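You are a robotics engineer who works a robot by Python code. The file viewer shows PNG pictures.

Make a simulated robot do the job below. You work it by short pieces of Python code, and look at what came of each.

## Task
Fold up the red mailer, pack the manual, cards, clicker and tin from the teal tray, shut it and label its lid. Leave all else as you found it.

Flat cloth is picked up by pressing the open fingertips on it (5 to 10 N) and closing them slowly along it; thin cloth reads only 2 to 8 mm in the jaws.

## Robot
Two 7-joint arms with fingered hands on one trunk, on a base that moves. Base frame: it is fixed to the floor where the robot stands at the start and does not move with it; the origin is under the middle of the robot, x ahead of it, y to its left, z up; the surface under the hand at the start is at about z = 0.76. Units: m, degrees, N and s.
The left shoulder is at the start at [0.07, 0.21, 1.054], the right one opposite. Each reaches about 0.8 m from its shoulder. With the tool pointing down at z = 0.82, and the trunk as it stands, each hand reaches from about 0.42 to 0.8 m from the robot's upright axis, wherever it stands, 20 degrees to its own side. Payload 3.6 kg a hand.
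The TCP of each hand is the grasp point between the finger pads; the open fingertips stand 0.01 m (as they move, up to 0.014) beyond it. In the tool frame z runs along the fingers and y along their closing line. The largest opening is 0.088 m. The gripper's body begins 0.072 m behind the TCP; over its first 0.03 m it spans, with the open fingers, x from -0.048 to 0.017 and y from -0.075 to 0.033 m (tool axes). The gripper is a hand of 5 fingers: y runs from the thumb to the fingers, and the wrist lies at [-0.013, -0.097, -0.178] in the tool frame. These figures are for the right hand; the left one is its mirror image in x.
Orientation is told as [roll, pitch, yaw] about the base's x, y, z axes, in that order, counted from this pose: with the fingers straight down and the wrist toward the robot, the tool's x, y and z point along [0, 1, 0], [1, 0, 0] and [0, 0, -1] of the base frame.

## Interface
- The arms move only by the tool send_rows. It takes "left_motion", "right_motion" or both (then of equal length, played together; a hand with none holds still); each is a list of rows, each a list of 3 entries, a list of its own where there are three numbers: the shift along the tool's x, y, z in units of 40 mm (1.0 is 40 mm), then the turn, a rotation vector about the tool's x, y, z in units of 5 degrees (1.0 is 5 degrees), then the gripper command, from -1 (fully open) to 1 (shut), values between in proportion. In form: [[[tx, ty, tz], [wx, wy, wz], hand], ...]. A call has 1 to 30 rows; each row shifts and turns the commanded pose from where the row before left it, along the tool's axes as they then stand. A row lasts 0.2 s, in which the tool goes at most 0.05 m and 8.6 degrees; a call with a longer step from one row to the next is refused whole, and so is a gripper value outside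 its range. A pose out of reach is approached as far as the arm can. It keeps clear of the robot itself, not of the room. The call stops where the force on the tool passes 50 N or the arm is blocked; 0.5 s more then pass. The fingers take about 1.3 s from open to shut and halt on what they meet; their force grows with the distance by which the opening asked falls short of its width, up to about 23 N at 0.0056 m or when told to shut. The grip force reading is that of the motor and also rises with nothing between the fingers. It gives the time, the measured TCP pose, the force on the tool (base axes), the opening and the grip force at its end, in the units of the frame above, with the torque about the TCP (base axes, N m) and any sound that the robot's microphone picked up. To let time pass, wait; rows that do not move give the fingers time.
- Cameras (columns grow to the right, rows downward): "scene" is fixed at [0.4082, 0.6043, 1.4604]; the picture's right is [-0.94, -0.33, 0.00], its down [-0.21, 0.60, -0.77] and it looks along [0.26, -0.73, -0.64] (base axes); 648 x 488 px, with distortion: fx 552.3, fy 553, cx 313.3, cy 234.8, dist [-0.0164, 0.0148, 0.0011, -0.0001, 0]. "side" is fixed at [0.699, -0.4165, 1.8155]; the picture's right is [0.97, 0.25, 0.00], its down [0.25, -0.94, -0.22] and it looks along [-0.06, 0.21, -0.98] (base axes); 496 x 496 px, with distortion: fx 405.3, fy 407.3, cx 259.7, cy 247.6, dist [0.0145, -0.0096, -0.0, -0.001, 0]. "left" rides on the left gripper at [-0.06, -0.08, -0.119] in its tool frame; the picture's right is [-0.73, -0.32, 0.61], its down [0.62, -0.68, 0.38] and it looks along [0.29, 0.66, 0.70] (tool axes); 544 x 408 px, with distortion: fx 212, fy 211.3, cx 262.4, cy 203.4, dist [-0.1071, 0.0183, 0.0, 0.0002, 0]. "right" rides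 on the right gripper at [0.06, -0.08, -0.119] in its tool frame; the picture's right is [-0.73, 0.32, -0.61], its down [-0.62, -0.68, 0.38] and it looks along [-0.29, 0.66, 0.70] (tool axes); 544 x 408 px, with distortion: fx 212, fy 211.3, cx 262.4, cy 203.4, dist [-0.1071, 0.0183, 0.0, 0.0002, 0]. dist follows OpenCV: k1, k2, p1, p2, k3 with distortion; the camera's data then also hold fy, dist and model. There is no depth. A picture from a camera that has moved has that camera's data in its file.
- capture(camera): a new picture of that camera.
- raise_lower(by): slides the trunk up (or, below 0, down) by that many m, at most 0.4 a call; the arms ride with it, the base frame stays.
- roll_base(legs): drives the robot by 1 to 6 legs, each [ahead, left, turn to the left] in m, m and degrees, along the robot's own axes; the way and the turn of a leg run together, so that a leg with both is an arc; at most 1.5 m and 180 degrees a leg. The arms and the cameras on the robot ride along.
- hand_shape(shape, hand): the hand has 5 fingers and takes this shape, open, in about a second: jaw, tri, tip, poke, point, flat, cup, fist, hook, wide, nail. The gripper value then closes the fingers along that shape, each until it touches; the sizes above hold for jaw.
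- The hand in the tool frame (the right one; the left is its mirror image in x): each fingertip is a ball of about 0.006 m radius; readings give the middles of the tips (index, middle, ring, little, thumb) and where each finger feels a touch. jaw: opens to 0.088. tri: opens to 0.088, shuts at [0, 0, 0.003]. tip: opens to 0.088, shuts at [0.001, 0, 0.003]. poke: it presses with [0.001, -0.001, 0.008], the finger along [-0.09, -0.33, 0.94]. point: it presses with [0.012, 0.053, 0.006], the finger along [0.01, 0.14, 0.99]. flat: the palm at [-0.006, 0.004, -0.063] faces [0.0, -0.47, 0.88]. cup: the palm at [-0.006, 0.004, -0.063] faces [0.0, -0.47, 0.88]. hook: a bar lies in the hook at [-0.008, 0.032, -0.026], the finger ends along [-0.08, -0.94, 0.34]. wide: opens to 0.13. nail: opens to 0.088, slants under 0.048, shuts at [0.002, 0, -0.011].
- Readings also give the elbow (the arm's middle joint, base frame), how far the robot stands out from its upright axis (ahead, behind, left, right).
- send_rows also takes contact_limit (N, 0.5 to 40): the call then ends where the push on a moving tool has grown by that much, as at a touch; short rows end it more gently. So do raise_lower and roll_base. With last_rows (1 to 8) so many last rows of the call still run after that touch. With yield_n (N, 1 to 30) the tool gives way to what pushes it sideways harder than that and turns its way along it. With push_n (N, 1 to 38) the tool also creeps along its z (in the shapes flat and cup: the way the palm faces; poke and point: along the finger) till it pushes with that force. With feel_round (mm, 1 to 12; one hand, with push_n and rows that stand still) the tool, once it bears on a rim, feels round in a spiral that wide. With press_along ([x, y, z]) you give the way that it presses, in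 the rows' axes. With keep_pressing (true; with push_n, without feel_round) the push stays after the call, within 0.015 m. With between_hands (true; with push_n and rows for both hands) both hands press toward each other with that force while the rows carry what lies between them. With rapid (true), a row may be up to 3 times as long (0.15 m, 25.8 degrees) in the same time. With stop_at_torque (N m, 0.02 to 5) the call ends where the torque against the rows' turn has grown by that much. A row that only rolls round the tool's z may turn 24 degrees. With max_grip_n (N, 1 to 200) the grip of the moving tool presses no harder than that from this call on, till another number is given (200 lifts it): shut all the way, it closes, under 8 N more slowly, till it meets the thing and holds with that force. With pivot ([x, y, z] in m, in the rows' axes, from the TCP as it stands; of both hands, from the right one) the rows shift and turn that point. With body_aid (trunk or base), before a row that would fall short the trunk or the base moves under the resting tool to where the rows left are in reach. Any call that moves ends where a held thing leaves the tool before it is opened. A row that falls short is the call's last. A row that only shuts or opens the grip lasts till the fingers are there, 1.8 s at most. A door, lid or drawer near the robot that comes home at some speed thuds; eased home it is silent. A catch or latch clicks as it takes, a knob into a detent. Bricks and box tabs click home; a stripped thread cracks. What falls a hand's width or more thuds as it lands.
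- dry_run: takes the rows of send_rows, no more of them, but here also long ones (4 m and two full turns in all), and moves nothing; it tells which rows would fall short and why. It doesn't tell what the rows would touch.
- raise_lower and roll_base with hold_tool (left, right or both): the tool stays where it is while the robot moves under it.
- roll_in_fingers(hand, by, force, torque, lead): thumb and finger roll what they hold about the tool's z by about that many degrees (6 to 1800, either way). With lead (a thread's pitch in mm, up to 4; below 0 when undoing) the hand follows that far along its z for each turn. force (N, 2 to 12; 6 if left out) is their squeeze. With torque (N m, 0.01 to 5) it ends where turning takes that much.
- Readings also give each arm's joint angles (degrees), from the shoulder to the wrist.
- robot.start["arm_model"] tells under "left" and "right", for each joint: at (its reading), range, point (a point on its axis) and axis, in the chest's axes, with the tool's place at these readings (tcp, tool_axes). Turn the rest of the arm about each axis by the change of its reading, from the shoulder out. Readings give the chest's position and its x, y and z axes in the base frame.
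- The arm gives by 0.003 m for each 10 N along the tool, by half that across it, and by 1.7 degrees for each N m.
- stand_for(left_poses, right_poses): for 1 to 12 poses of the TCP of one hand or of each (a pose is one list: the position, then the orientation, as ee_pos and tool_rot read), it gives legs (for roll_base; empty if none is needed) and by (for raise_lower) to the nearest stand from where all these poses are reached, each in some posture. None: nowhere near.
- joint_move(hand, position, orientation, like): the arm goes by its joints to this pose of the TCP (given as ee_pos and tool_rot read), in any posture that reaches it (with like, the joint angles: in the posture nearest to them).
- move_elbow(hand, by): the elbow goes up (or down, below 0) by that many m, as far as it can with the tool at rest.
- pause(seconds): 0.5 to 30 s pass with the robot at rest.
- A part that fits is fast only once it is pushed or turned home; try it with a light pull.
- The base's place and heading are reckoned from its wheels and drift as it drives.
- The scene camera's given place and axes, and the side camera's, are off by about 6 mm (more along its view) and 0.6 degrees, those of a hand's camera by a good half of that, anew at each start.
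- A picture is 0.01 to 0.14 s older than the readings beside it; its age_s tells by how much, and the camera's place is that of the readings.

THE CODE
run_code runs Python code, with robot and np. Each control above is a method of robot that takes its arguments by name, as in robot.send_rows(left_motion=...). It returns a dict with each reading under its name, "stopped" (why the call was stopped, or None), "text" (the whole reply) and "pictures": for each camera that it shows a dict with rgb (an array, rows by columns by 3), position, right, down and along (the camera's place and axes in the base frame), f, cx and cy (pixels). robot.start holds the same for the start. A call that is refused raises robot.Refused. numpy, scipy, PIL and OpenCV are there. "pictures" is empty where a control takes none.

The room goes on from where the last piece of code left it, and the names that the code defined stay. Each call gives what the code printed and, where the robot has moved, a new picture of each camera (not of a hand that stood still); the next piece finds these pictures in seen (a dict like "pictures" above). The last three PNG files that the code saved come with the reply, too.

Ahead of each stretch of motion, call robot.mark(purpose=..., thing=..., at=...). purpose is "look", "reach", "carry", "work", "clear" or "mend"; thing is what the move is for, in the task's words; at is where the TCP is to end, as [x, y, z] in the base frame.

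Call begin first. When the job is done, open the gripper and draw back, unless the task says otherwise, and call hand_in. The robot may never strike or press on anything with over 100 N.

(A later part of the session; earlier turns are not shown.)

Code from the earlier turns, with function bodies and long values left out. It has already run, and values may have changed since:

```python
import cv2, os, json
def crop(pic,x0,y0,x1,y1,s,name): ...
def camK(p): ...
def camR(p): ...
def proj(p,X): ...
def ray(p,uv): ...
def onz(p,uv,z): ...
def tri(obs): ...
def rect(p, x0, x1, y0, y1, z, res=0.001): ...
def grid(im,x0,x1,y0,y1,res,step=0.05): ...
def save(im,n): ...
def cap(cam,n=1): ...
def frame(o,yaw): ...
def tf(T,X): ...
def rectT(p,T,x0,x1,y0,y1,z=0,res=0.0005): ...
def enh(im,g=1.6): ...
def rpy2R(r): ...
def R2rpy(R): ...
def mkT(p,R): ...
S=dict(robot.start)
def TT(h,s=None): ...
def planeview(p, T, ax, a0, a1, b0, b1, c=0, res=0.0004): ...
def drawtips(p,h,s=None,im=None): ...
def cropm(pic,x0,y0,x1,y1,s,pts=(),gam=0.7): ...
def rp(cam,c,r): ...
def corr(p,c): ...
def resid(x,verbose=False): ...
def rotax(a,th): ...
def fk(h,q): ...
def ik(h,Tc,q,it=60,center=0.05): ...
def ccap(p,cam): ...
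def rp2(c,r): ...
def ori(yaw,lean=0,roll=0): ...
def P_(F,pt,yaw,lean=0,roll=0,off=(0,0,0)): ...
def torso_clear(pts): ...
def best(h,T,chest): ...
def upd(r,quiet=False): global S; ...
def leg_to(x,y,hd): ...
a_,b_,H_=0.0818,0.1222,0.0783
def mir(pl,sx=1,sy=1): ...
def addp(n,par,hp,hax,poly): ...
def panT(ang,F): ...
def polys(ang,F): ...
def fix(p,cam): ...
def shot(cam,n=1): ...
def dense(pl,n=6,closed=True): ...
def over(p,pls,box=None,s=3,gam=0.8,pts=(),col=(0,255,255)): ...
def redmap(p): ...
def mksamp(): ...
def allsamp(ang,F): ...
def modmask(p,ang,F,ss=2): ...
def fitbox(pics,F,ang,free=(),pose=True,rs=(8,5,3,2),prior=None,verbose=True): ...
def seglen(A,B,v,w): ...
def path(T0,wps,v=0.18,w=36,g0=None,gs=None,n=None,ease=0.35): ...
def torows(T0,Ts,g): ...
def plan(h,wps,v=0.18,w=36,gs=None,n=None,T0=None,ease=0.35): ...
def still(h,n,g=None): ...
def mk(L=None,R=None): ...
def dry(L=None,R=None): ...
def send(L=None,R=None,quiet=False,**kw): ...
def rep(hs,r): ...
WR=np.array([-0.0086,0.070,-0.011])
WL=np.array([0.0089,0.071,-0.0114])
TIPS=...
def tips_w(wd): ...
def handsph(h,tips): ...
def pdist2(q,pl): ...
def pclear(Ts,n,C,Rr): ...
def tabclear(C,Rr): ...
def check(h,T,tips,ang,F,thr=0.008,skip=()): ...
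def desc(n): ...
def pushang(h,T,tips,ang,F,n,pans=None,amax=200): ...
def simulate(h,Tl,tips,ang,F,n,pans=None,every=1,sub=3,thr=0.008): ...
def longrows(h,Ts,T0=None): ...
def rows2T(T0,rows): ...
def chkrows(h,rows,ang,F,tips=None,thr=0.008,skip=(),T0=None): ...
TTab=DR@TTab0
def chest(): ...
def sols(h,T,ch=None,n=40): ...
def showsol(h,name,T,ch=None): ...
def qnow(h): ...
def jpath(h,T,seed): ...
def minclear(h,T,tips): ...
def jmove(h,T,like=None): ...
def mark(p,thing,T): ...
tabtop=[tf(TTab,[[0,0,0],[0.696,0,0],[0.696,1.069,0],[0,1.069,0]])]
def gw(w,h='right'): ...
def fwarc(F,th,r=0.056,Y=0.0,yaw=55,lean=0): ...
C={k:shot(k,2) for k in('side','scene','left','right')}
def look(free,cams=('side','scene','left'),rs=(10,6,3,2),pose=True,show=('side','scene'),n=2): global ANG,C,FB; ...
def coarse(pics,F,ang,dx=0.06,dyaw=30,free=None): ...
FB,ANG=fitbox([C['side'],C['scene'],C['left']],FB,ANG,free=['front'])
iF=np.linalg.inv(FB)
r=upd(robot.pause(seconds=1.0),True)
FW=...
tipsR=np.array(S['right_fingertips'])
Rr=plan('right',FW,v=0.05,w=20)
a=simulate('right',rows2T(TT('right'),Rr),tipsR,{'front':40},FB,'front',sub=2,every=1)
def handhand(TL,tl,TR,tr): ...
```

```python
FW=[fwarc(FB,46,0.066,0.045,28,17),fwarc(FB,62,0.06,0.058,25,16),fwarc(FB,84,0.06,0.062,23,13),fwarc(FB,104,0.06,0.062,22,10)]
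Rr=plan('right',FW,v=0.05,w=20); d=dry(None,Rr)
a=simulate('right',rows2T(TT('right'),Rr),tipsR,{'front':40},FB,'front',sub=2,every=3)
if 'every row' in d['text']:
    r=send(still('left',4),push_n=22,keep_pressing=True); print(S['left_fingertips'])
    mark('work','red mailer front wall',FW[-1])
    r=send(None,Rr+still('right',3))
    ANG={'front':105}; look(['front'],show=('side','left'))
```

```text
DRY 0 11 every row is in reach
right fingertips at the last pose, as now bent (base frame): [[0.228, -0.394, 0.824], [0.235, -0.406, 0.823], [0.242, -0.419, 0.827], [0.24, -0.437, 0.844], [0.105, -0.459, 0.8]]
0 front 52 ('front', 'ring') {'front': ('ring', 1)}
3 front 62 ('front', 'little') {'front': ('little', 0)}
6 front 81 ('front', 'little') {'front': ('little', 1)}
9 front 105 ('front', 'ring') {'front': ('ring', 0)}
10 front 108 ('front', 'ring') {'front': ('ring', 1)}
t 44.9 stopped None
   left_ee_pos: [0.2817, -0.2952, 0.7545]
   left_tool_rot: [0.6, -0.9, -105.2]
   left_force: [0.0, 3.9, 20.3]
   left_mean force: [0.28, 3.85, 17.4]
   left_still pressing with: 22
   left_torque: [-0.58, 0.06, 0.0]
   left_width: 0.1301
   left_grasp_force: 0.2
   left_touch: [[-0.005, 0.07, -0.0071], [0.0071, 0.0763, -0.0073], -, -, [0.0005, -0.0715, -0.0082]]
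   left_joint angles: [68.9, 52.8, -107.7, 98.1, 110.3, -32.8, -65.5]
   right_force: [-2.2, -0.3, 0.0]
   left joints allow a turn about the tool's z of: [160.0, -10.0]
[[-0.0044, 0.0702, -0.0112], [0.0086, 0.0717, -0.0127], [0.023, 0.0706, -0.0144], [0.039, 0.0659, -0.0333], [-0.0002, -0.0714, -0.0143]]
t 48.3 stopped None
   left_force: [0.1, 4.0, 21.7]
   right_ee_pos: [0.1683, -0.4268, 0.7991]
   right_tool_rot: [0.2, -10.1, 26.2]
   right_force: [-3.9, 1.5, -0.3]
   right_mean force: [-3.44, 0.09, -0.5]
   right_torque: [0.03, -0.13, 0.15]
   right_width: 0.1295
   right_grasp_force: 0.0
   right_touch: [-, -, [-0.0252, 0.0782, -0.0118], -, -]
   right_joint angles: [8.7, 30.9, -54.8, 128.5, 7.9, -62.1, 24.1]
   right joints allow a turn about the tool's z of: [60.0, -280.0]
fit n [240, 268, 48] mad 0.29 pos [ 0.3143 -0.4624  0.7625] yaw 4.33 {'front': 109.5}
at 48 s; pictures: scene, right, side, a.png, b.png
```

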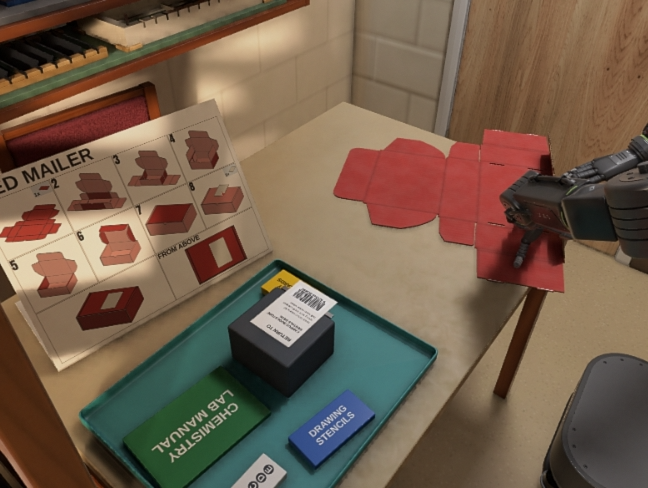

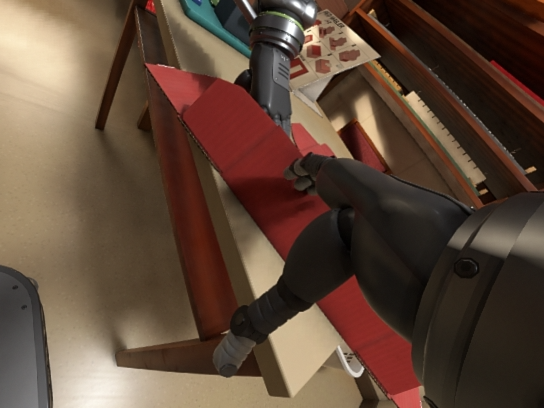

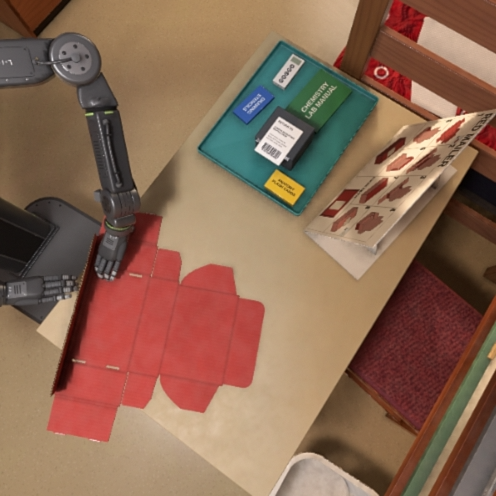

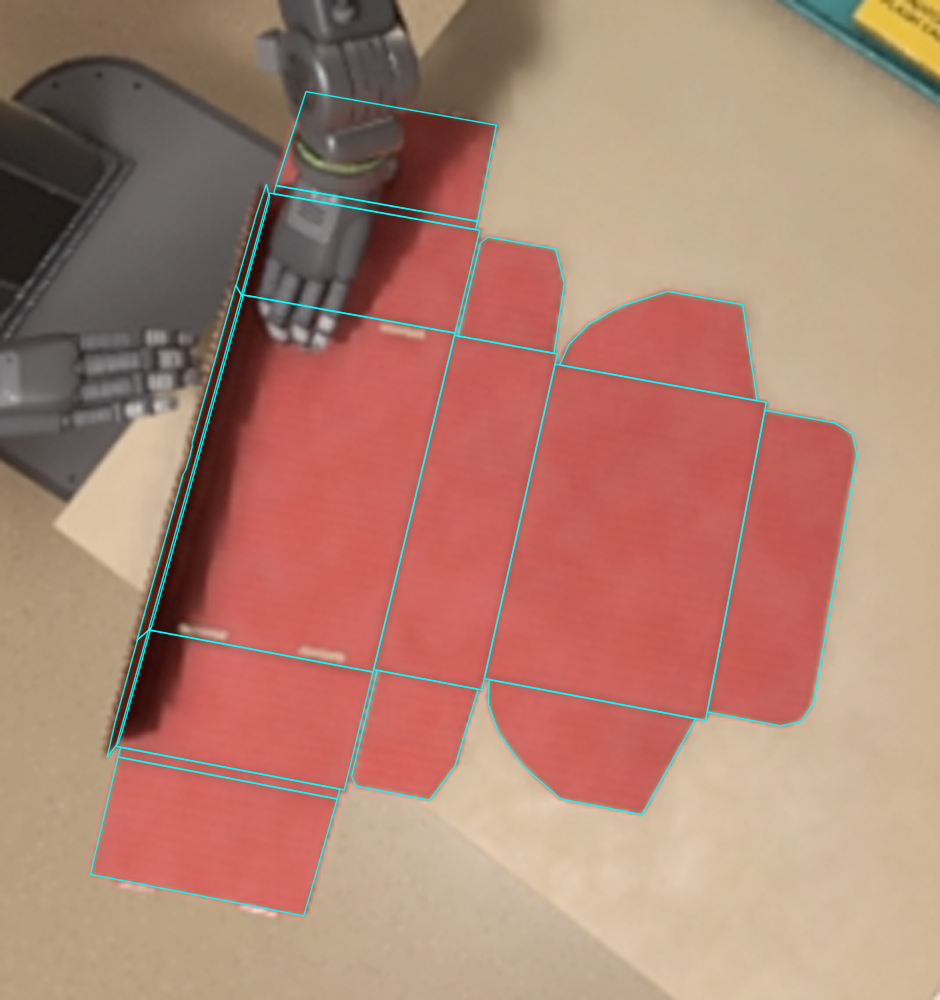

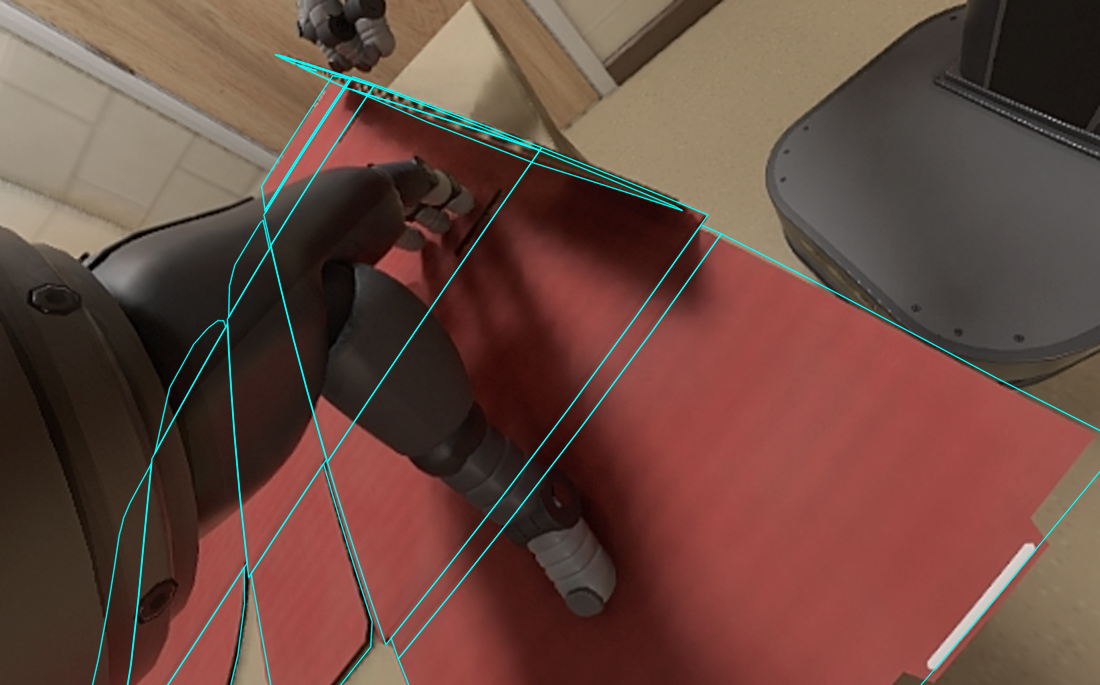

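```python
TBh=TTab@frame([0.075,0.118,0.002],-2)
YP=-0.055
def fpinch(F,th,r=0.04,Y=YP,lag=0):
    t=np.radians(th); return P_(F,[-a_-r*np.cos(t)-0.001*np.sin(t),Y,r*np.sin(t)-0.001],0,90-th-lag)
w1=P_(FB,[-0.115,0.035,0.075],20,10,0,WR); w2=P_(FB,[-0.105,0.0,0.10],12,10,0,WR); w3=P_(FB,[-0.105,YP,0.105],3,10)
Rr=plan('right',[w1,w2,w3],v=0.12,gs=[-1,-0.9,gw(0.08)]); d=dry(None,Rr)
chkrows('right',Rr[2:],{'front':75},FB,thr=0.004,T0=rows2T(TT('right'),Rr)[1])
for seq in ([w3,fpinch(FB,80),fpinch(FB,100),fpinch(TBh,125,lag=15),fpinch(TBh,90)],[w3,fpinch(FB,65),fpinch(FB,100),fpinch(TBh,145,lag=15),fpinch(TBh,90)]):
    dry(None,longrows('right',[w1,w2]+seq))
```

```text
DRY 0 9 every row is in reach
right fingertips at the last pose, as now bent (base frame): [[0.281, -0.513, 0.893], [0.284, -0.526, 0.892], [0.286, -0.539, 0.896], [0.279, -0.557, 0.912], [0.143, -0.535, 0.869]]
  chk right 0 {'front': ('ring', 2)}
DRY 0 7 every row is in reach
right fingertips at the last pose, as now bent (base frame): [[0.232, -0.498, 0.815], [0.227, -0.511, 0.814], [0.224, -0.524, 0.818], [0.211, -0.537, 0.835], [0.099, -0.449, 0.815]]
DRY 0 7 every row is in reach
right fingertips at the last pose, as now bent (base frame): [[0.232, -0.498, 0.815], [0.227, -0.511, 0.814], [0.224, -0.524, 0.818], [0.211, -0.537, 0.835], [0.099, -0.449, 0.815]]
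at 48 s; pictures: scene, side
```

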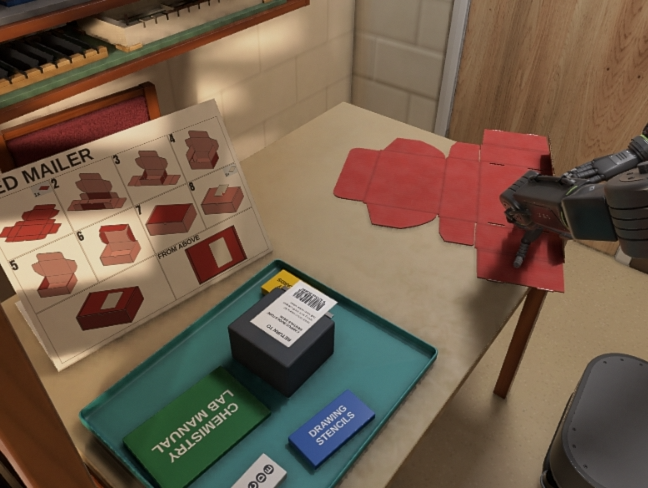

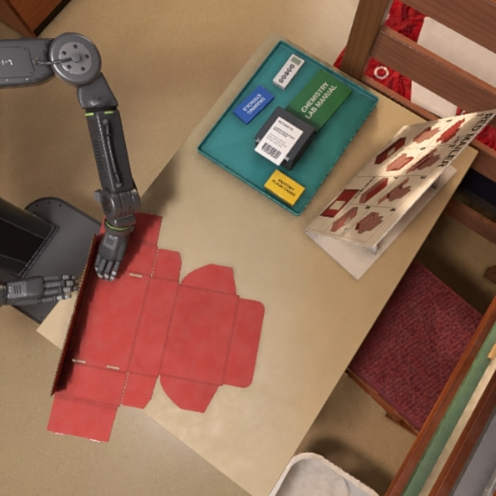

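```python
mark('reach','red mailer front wall',fpinch(FB,80))
r=send(None,Rr)
C={k:shot(k,2) for k in('side','scene','left','right')}
F_,a=coarse([C['side'],C['scene']],FB,{'front':75},dyaw=0,free=['front']); ANG=a
look(['front'],show=('side','right'))
```

```text
t 50.8 stopped None
   left_force: [-1.0, 3.3, 23.6]
   right_ee_pos: [0.2145, -0.5259, 0.8706]
   right_tool_rot: [-0.1, -9.9, 7.0]
   right_force: [0.0, -0.3, -0.1]
   right_torque: [0.0, -0.01, 0.0]
   right_width: 0.0781
   right_grasp_force: 0.0
   right_joint angles: [13.4, 33.8, -40.1, 133.8, 12.6, -76.5, 32.6]
   right joints allow a turn about the tool's z of: [10.0, -250.0]
fit n [232, 228, 71] mad 0.33 pos [ 0.3143 -0.4622  0.7625] yaw 4.32 {'front': 53.8}
at 51 s; pictures: scene, right, side, a.png, b.png
```

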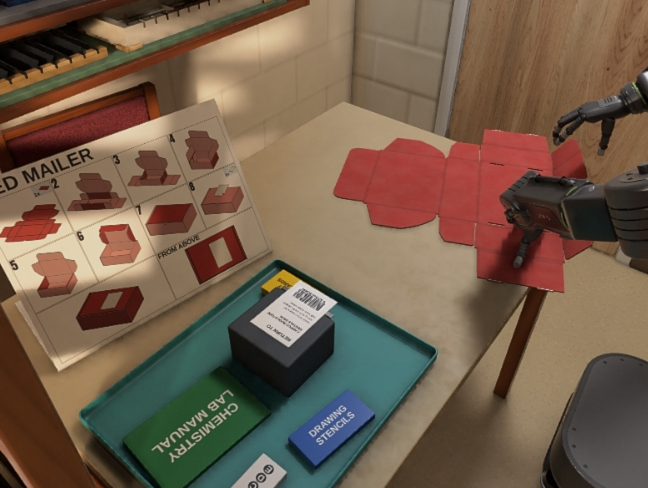

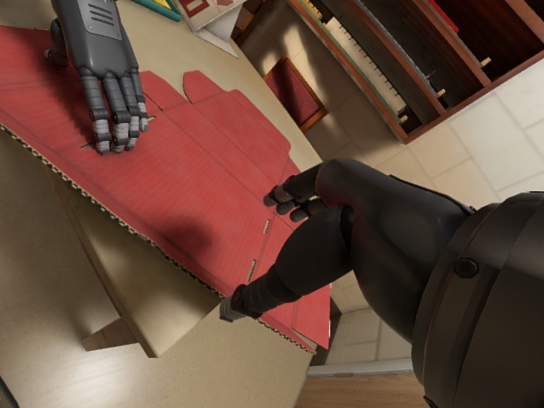

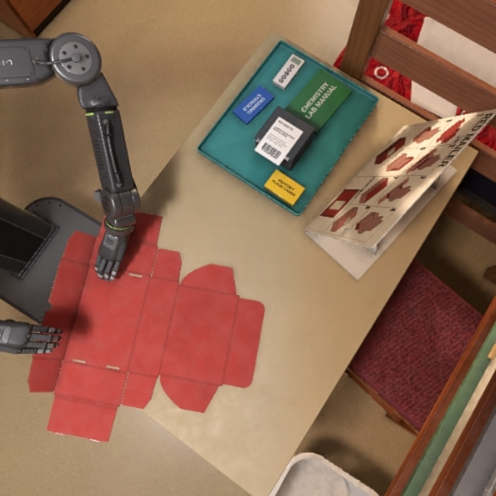

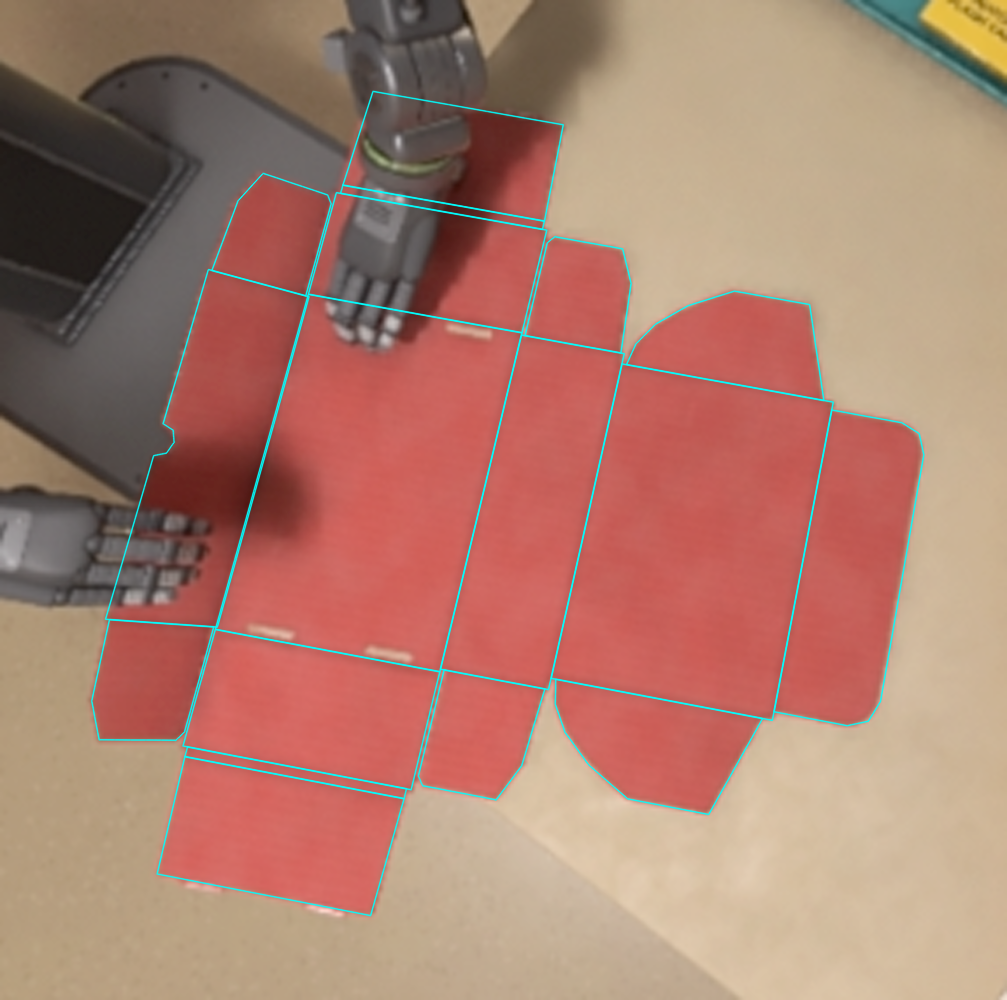

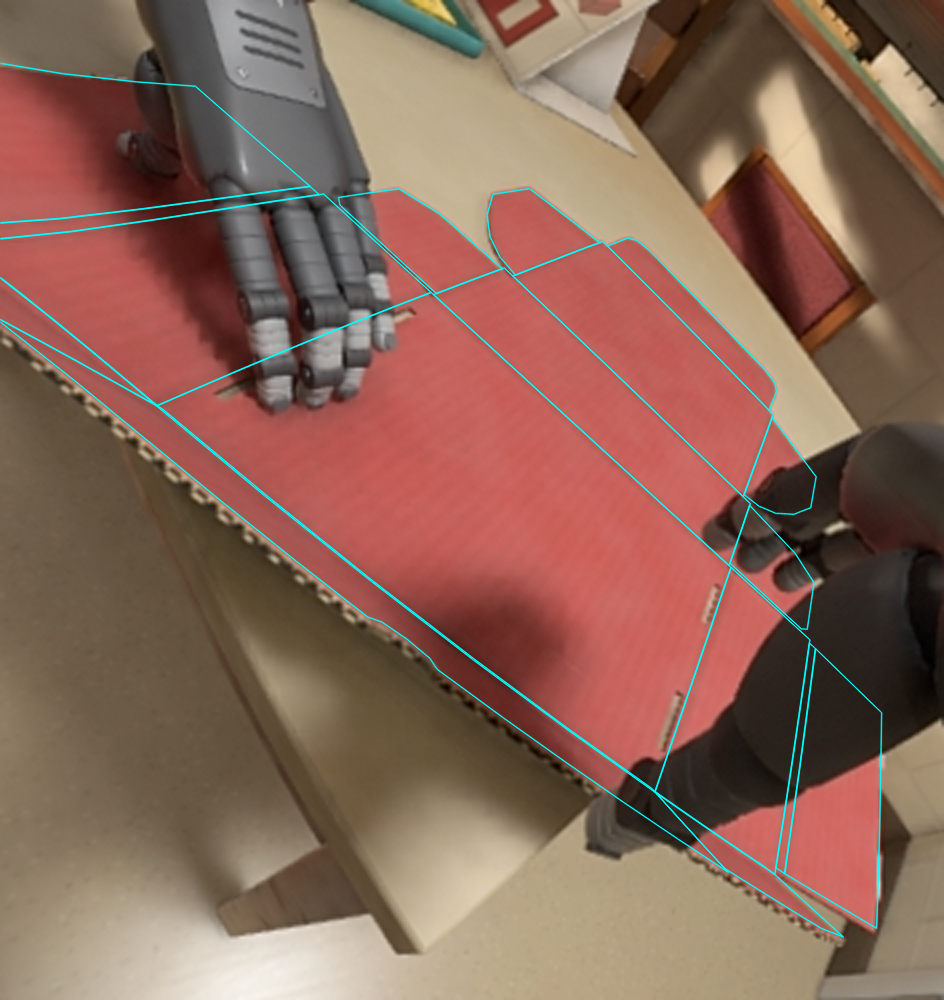

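```python
def fp2(F,th,lean,r=0.048,Y=-0.05,dz=0):
    t=np.radians(th); return P_(F,[-a_-r*np.cos(t),Y,r*np.sin(t)-0.001+dz],0,lean,0,(0,-0.0005,0.003))
ANG={'front':53.5}
Tg=fp2(FB,53.5,30)
Rr=plan('right',[fp2(FB,58,25,0.085),Tg],v=0.1,gs=[gw(0.05),gw(0.035)]); d=dry(None,Rr); chkrows('right',Rr,ANG,FB,thr=0.006)
seq=[fp2(FB,58,25,0.085),Tg,fp2(FB,70,0),fp2(FB,90,-25),fp2(FB,112,-42),fp2(FB,150,-42),fp2(FB,100,-12),fp2(TBh,90,0)]
dry(None,longrows('right',seq))
for th,ln in((112,-42),(130,-42),(150,-42),(155,-42)): print(th,check('right',fp2(FB,th,ln),TIPS['shut']+np.array([[0,.001,0]]*4+[[0,-.001,0]]),{'front':th},FB,0.02))
# left hold for the back wall
res=[]
for fx in(-0.05,-0.04,-0.03,-0.02):
  for fy in(0.065,0.08):
    for yw in(-90,-80,-70):
        T=P_(TBh,[fx,fy,0.006],yw,0,0,WL); th=tf(np.linalg.inv(TBh)@T,TIPS['wide'][4]*[-1,1,1])
        c=check('left',T,TIPS['wide'],{'front':90,'back':148},TBh,0.004,skip=('base','outL','topL','inL')); c.pop('table',0)
        print(fx,fy,yw,th[:2].round(3),c)
```

```text
DRY 0 6 every row is in reach
right fingertips at the last pose, as now bent (base frame): [[0.247, -0.512, 0.82], [0.249, -0.526, 0.822], [0.25, -0.54, 0.825], [0.242, -0.554, 0.837], [0.169, -0.524, 0.776]]
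DRY 0 8 every row is in reach
right fingertips at the last pose, as now bent (base frame): [[0.21, -0.483, 0.806], [0.206, -0.497, 0.807], [0.202, -0.51, 0.811], [0.195, -0.522, 0.826], [0.124, -0.454, 0.808]]
112 {'front': ('thumb', -1)}
130 {'front': ('thumb', 0)}
150 {'base': ('index', 12), 'front': ('little', -2), 'table': ('index', 14)}
155 {'base': ('index', 8), 'front': ('little', -4), 'table': ('index', 10)}
-0.05 0.065 -90 [-0.058  0.206] {'front': ('palm', 3), 'lid': ('palm', -4), 'efL': ('palm', 3), 'dustL': ('palm', -15)}
-0.05 0.065 -80 [-0.082  0.202] {'front': ('palm', -6), 'lid': ('palm', 3), 'efL': ('palm', -9), 'dustL': ('palm', -16)}
-0.05 0.065 -70 [-0.106  0.195] {'front': ('palm', -12), 'efL': ('palm', -9), 'dustL': ('palm', -12)}
-0.05 0.08 -90 [-0.058  0.221] {'efL': ('palm', 3), 'dustL': ('palm', -15)}
-0.05 0.08 -80 [-0.082  0.217] {'front': ('palm', -4), 'efL': ('palm', -9), 'dustL': ('palm', -16)}
-0.05 0.08 -70 [-0.106  0.21 ] {'front': ('palm', -12), 'efL': ('palm', -11), 'dustL': ('palm', -12)}
-0.04 0.065 -90 [-0.048  0.206] {'lid': ('palm', -7), 'dustL': ('palm', -14)}
-0.04 0.065 -80 [-0.072  0.202] {'front': ('palm', 4), 'lid': ('palm', -1), 'efL': ('palm', 1), 'dustL': ('palm', -16)}
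-0.04 0.065 -70 [-0.096  0.195] {'front': ('palm', -8), 'efL': ('thumbP', -15), 'dustL': ('palm', -15)}
-0.04 0.08 -90 [-0.048  0.221] {'lid': ('littleP', 3), 'dustL': ('palm', -14)}
-0.04 0.08 -80 [-0.072  0.217] {'efL': ('palm', 1), 'dustL': ('palm', -16)}
-0.04 0.08 -70 [-0.096  0.21 ] {'front': ('palm', -2), 'efL': ('thumbP', -13), 'dustL': ('palm', -15)}
-0.03 0.065 -90 [-0.038  0.206] {'lid': ('palm', -10), 'dustL': ('thumbP', -13)}
-0.03 0.065 -80 [-0.062  0.202] {'lid': ('palm', -5), 'dustL': ('palm', -15)}
-0.03 0.065 -70 [-0.086  0.195] {'front': ('palm', 2), 'lid': ('palm', 0), 'efL': ('thumbP', -8), 'dustL': ('palm', -15)}
-0.03 0.08 -90 [-0.038  0.221] {'lid': ('littleP', -2), 'dustL': ('thumbP', -13)}
-0.03 0.08 -80 [-0.062  0.217] {'lid': ('littleP', 3), 'dustL': ('palm', -15)}
-0.03 0.08 -70 [-0.086  0.21 ] {'efL': ('thumbP', -8), 'dustL': ('palm', -15)}
-0.02 0.065 -90 [-0.028  0.206] {'back': ('littleP', -3), 'lid': ('palm', -9), 'dustL': ('thumbP', -14)}
-0.02 0.065 -80 [-0.052  0.202] {'back': ('littleP', 3), 'lid': ('palm', -9), 'dustL': ('palm', -15)}
-0.02 0.065 -70 [-0.076  0.195] {'lid': ('palm', -5), 'efL': ('thumb', -1), 'dustL': ('palm', -15)}
-0.02 0.08 -90 [-0.028  0.221] {'back': ('littleP', -3), 'lid': ('littleP', -6), 'ebL': ('littleP', 2), 'dustL': ('palm', -13)}
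-0.02 0.08 -80 [-0.052  0.217] {'back': ('littleP', 3), 'lid': ('littleP', -1), 'dustL': ('palm', -15)}
-0.02 0.08 -70 [-0.076  0.21 ] {'lid': ('littleP', 3), 'efL': ('thumb', 1), 'dustL': ('palm', -15)}
at 51 s; pictures: scene, side
```

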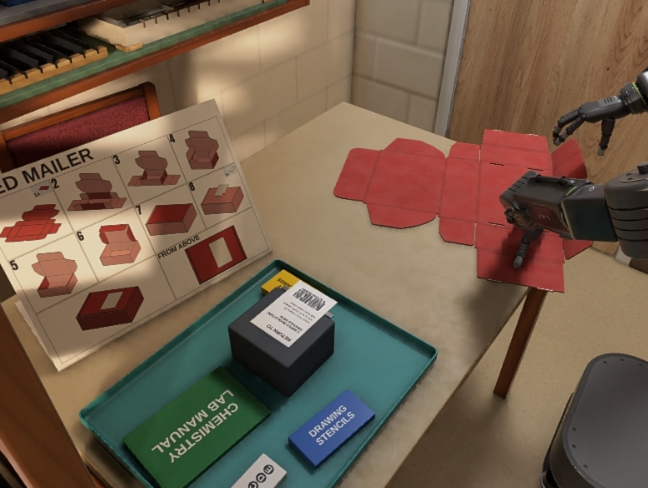

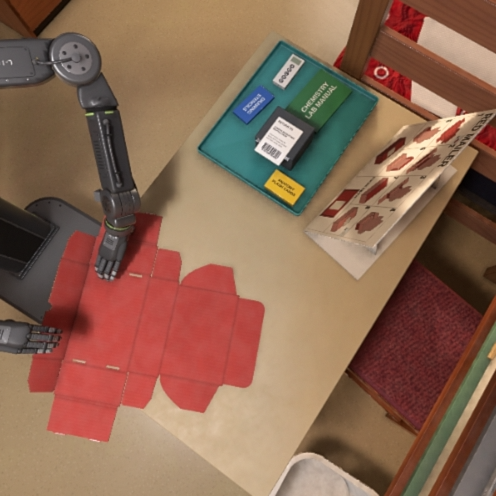

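```python
mark('reach','red mailer front wall',Tg)
r=send(None,Rr+still('right',1,1.0))
print(tf(np.linalg.inv(FB)@TT('right'),S['right_fingertips']))
seq=[fp2(FB,72,0),fp2(FB,92,-25),fp2(FB,114,-40)]
Rr=plan('right',seq,v=0.07,w=30); d=dry(None,Rr)
print(handhand(TT('left'),TIPS['wide'],seq[-1],TIPS['shut']))
if 'every row' in d['text'] and S['right_grasp_force']>8:
    mark('work','red mailer front wall',seq[-1])
    r=send(None,Rr+still('right',2)); ANG={'front':114}; look(['front'],show=('side','left'))
```

```text
t 54.5 stopped None
   left_force: [-1.2, 2.2, 21.9]
   right_ee_pos: [0.2075, -0.5198, 0.801]
   right_tool_rot: [-0.6, -29.9, 4.7]
   right_force: [0.3, 0.2, 0.2]
   right_torque: [-0.12, 0.02, 0.14]
   right_width: 0.0001
   right_grasp_force: 22.7
   right_touch: [[0.0055, -0.0005, 0.0033], [-0.0093, 0.0006, 0.0026], [-0.024, 0.0005, 0.0009], [-0.0364, -0.0024, -0.0098], [0.0002, -0.0029, 0.002]]
   right_joint angles: [-8.6, 33.0, -39.2, 124.5, -23.9, -39.5, 46.8]
   right joints allow a turn about the tool's z of: [50.0, -100.0]
[[-0.1064 -0.0434  0.0373]
 [-0.1061 -0.0585  0.0383]
 [-0.1079 -0.0739  0.0406]
 [-0.1135 -0.0851  0.0483]
 [-0.1153 -0.0488  0.0337]]
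DRY 0 14 every row is in reach
right fingertips at the last pose, as now bent (base frame): [[0.258, -0.511, 0.803], [0.26, -0.526, 0.803], [0.262, -0.541, 0.805], [0.269, -0.553, 0.814], [0.252, -0.518, 0.81]]
(128, 'little', 'palm')
t 58.2 stopped None
   left_force: [-0.5, 0.6, 21.1]
   right_ee_pos: [0.2588, -0.5167, 0.8057]
   right_tool_rot: [0.5, 39.6, 5.0]
   right_force: [-2.2, -0.4, -2.3]
   right_mean force: [-2.48, -0.65, -3.18]
   right_torque: [0.09, -0.16, 0.11]
   right_width: 0.0001
   right_grasp_force: 23.0
   right_touch: [[0.0047, 0.001, 0.0044], [-0.0086, 0.0007, 0.0049], [-0.0216, -0.0008, 0.0006], [-0.0348, -0.0031, -0.0087], [0.0004, -0.003, 0.0011]]
   right_joint angles: [69.7, 22.4, -91.6, 83.6, 74.1, -80.4, 42.0]
   right joints allow a turn about the tool's z of: [60.0, -70.0]
fit n [345, 174, 144] mad 0.55 pos [ 0.3151 -0.4644  0.7625] yaw 4.39 {'front': 115.1}
at 58 s; pictures: scene, right, side, a.png, b.png
```

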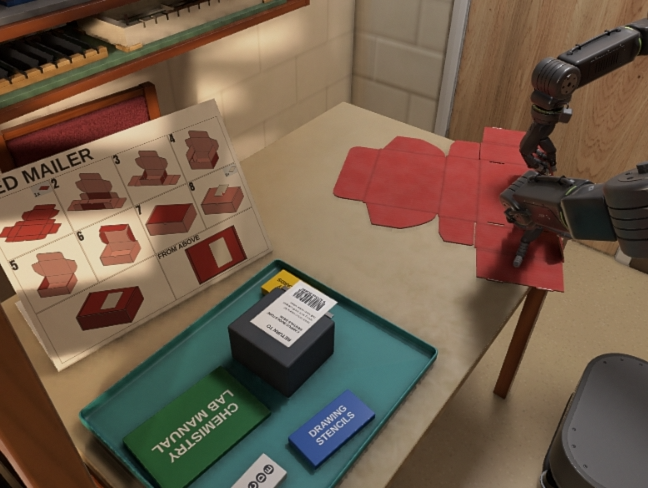

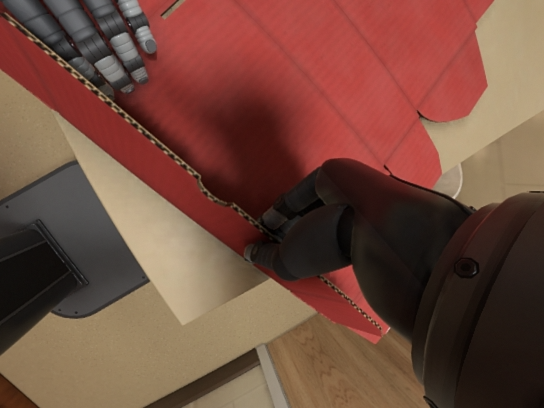

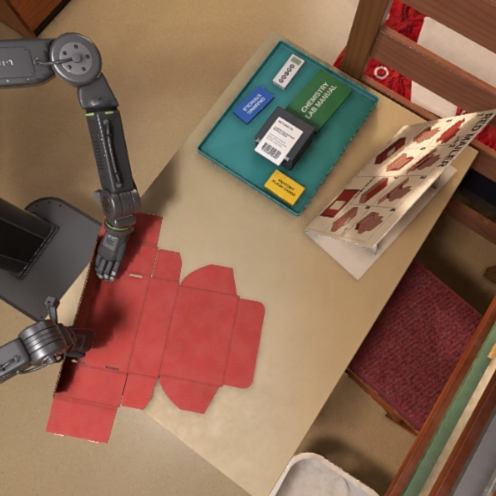

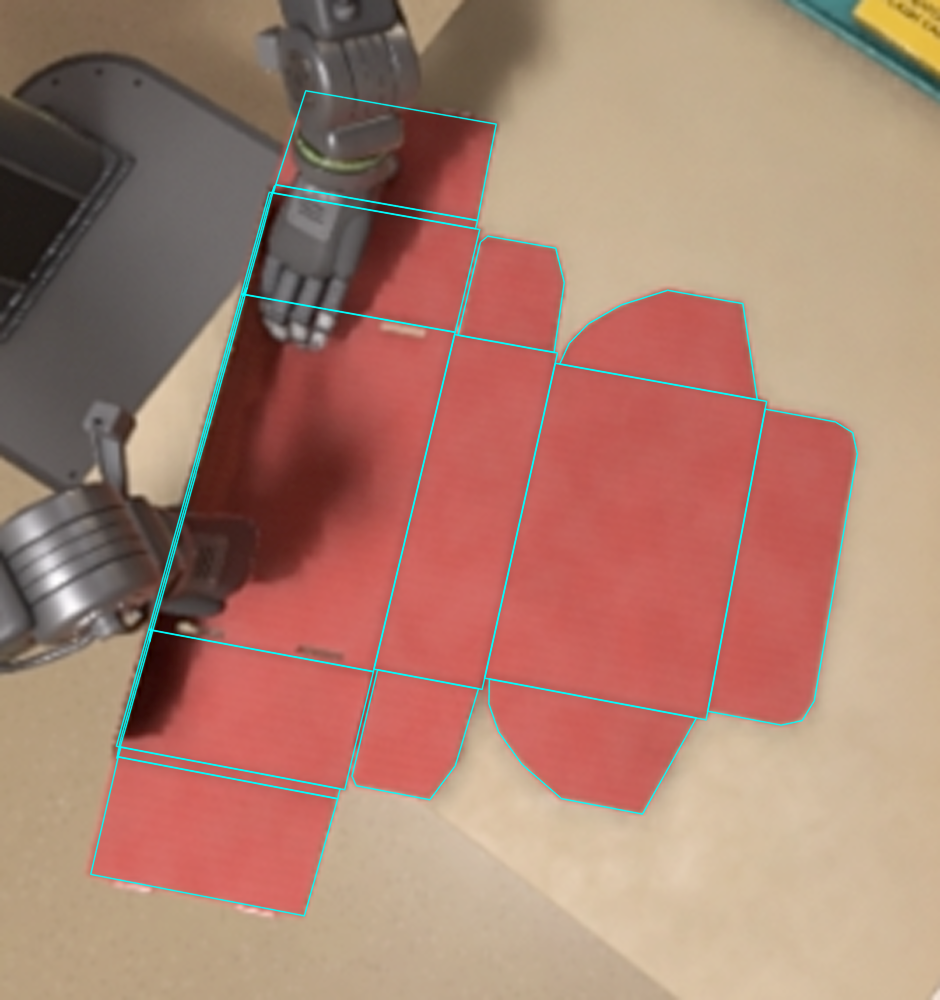

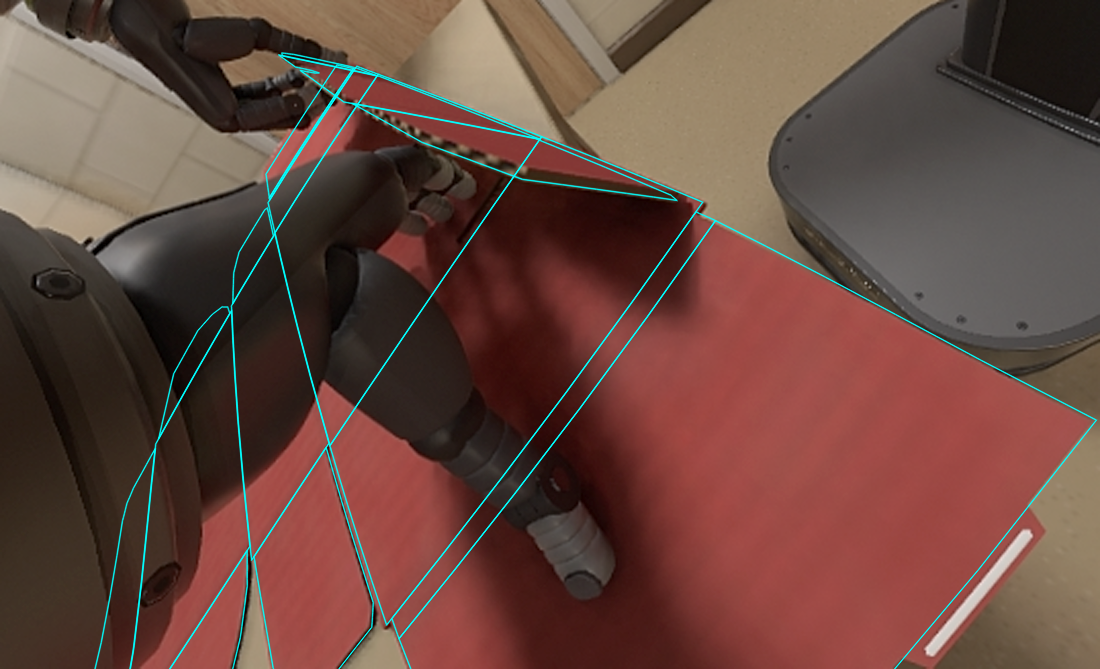

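```python
TL=TT('left')
w1=mkT(TL[:3,3]+FB[:3,:3]@[0.012,0,0.035],TL[:3,:3]); w2=P_(TBh,[-0.035,0.08,0.115],-86,0,0,WL)
Lr=plan('left',[w1,w2],v=0.12); chkrows('left',Lr[1:],ANG,FB,tips=TIPS['wide'],thr=0.004,T0=rows2T(TL,Lr)[0])
seq=[fp2(FB,130,-41,0.046),fp2(FB,148,-41,0.046)]
Rr=still('right',len(Lr)-2)+plan('right',seq,v=0.04,w=30)+still('right',3); d=dry(Lr,Rr)
print(handhand(w2,TIPS['wide'],seq[-1],TIPS['shut']))
if 'every row' in d['text']:
    mark('work','red mailer front wall',seq[-1])
    r=send(Lr,Rr); ANG={'front':146}; look(['front'],show=('scene','left','right'))
```

```text
chk left 2 {'front': ('index', 2)}
DRY 7 14 every row is in reach
left fingertips at the last pose, as now bent (base frame): [[0.245, -0.363, 0.866], [0.259, -0.369, 0.865], [0.271, -0.373, 0.868], [0.288, -0.373, 0.887], [0.292, -0.23, 0.87]]
right fingertips at the last pose, as now bent (base frame): [[0.278, -0.513, 0.785], [0.28, -0.527, 0.785], [0.282, -0.54, 0.788], [0.287, -0.553, 0.797], [0.271, -0.519, 0.793]]
(68, 'little', 'cam')
t 61.6 stopped None
   left_ee_pos: [0.2707, -0.2966, 0.8547]
   left_tool_rot: [-0.7, 1.2, -107.7]
   left_force: [-0.1, -0.1, 0.0]
   left_mean force: [0.03, 0.07, -0.02]
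   left_torque: [0.0, -0.01, 0.01]
   left_width: 0.1297
   left_grasp_force: 0.2
   left_joint angles: [82.2, 58.8, -106.5, 112.3, 106.4, -43.8, -51.5]
   right_ee_pos: [0.279, -0.5181, 0.7929]
   right_tool_rot: [0.2, 41.5, 4.3]
   right_force: [-1.2, 0.4, 10.1]
   right_mean force: [-1.58, 0.52, 10.94]
   right_torque: [0.14, 0.16, 0.13]
   right_width: 0.0001
   right_grasp_force: 22.6
   right_touch: [[0.0055, -0.0013, 0.0027], [-0.0078, -0.002, 0.0027], [-0.0227, -0.0012, -0.0017], [-0.0353, -0.0009, -0.0106], [-0.0007, -0.0047, 0.0029]]
   right_joint angles: [75.9, 16.8, -102.8, 73.3, 84.3, -73.5, 38.1]
   left joints allow a turn about the tool's z of: [150.0, -160.0]
   right joints allow a turn about the tool's z of: [60.0, -60.0]
fit n [274, 221, 111] mad 0.27 pos [ 0.3229 -0.4643  0.7625] yaw 3.49 {'front': 113.2}
at 62 s; pictures: scene, right, left, side, a.png, b.png, c.png
```

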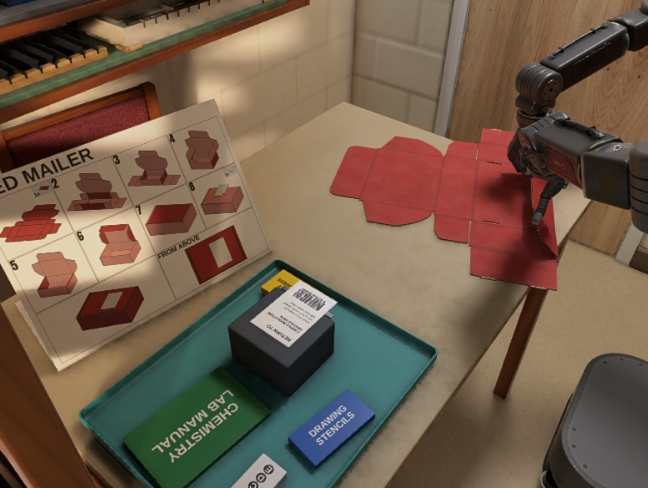

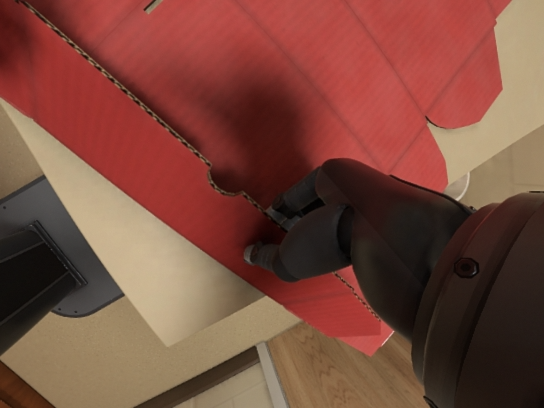

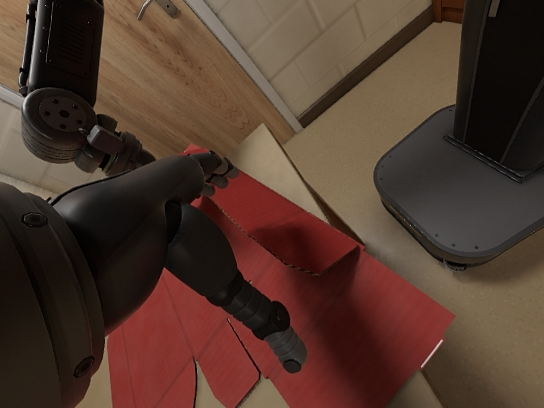

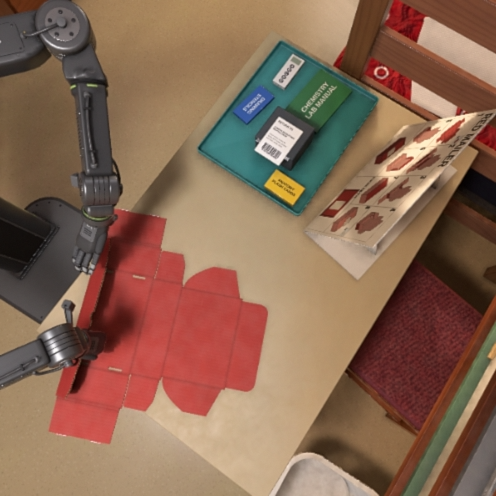

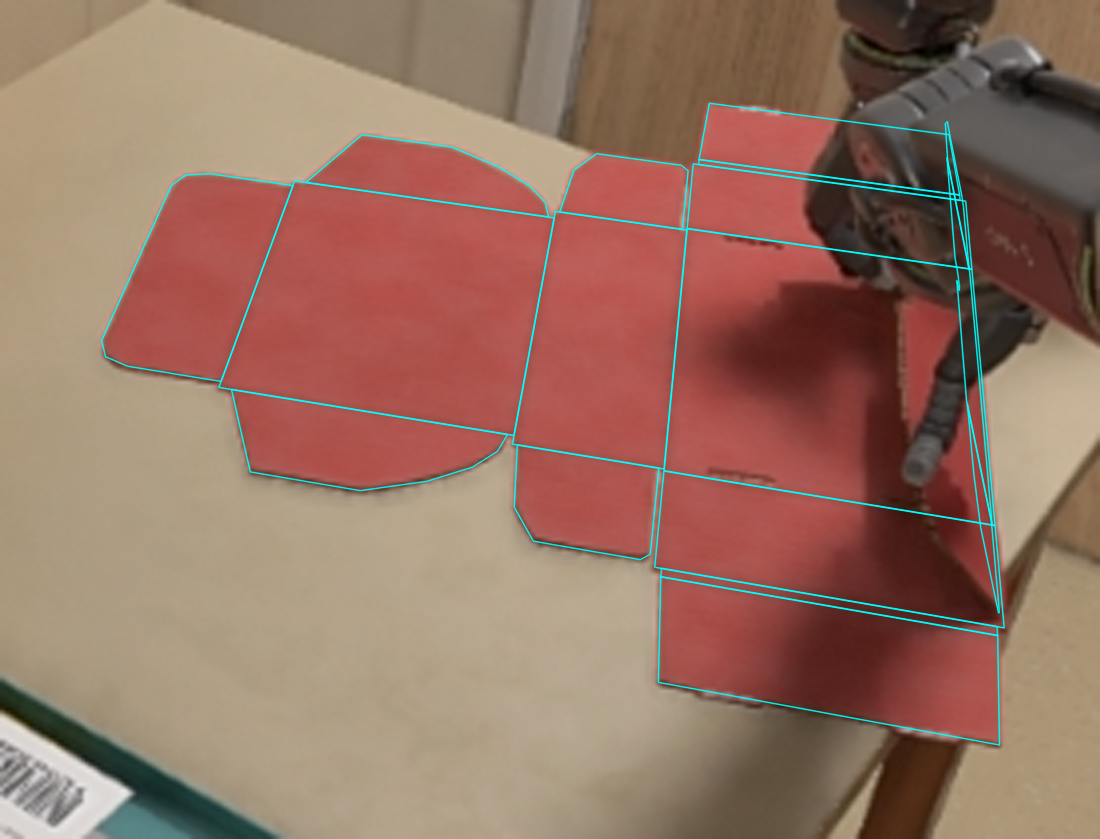

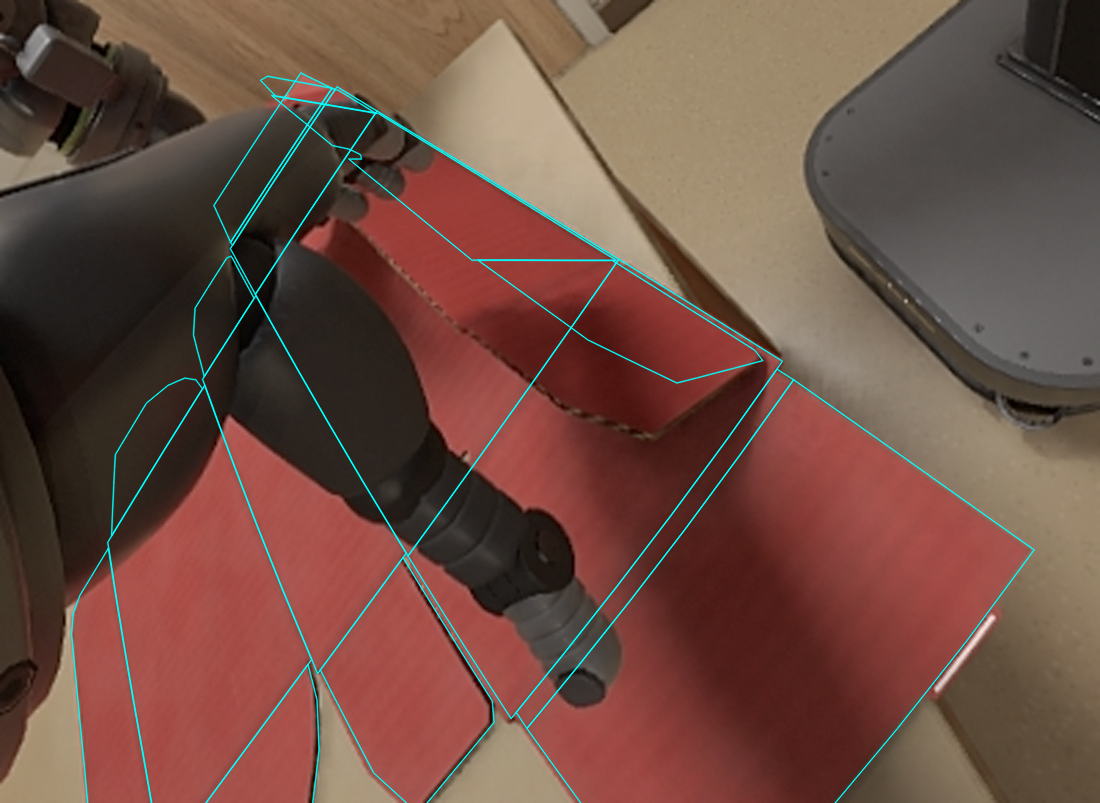

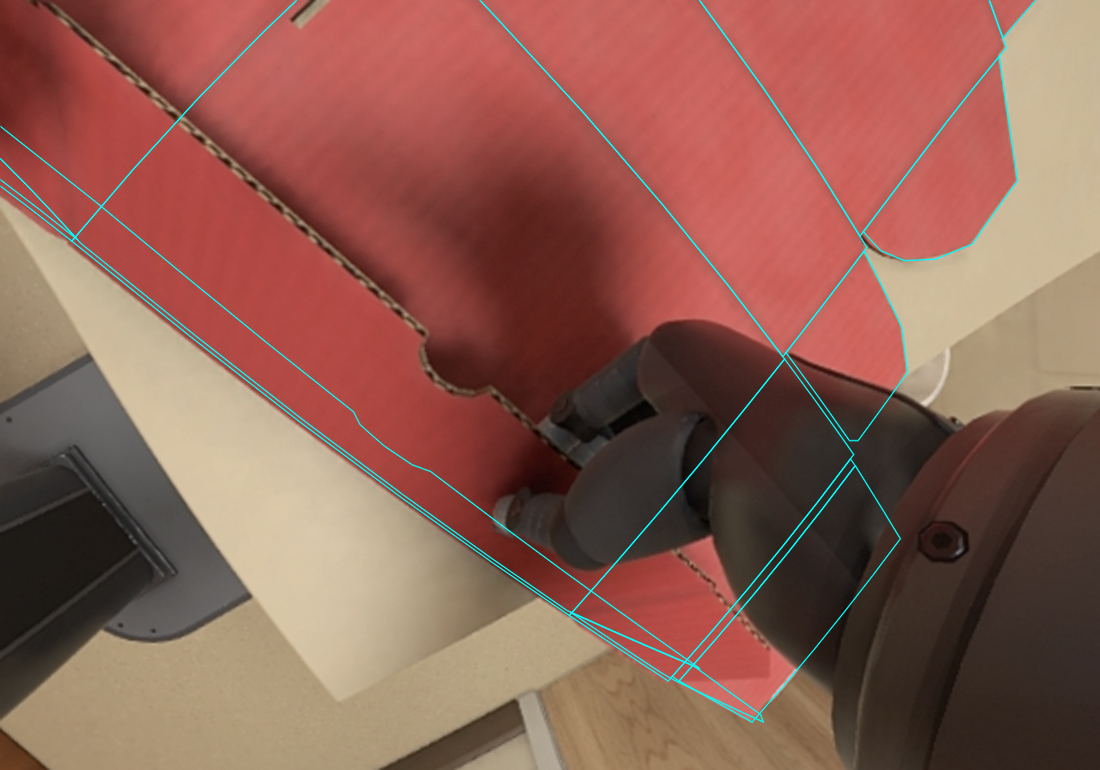

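```python
VIEW={}
def view(name,p,pls,box=None,s=None,**kw):
    Hh,Ww=p['rgb'].shape[:2]; pl=list(pls.values()) if isinstance(pls,dict) else pls
    if box is None:
        u=proj(p,np.concatenate(pl)); u=u[np.isfinite(u).all(1)]
        box=(int(max(0,u[:,0].min()-25)),int(max(0,u[:,1].min()-25)),int(min(Ww,u[:,0].max()+25)),int(min(Hh,u[:,1].max()+25)))
    if s is None: s=min(1100/(box[2]-box[0]),1000/(box[3]-box[1]))
    save(over(p,pl,box,s,**kw),name+'.png'); VIEW[name]=(p,box,s)
def px(name,c,r):
    p,box,s=VIEW[name]; return p,np.array([c/s+box[0]-.5,r/s+box[1]-.5])
def look(free,cams=('side','scene','left'),rs=(10,6,3,2),pose=True,show=('side','scene'),n=2):
    global FB,ANG,C
    C={k:shot(k,n) for k in('side','scene','left','right')}
    FB,ANG=fitbox([C[k] for k in cams],FB,ANG,free=free,rs=rs,pose=pose)
    for k,nm in zip(show,'abc'): view(nm,C[k],polys(ANG,FB))
view('a',C['right'],[polys({'front':a},FB)[n] for a in(135,140,145) for n in('front',)],box=(0,0,420,380))
view('b',C['left'],[polys({'front':a},FB)[n] for a in(135,140,145) for n in('efL',)],box=(200,150,420,330))
```

```text
at 62 s; pictures: a.png, b.png
```

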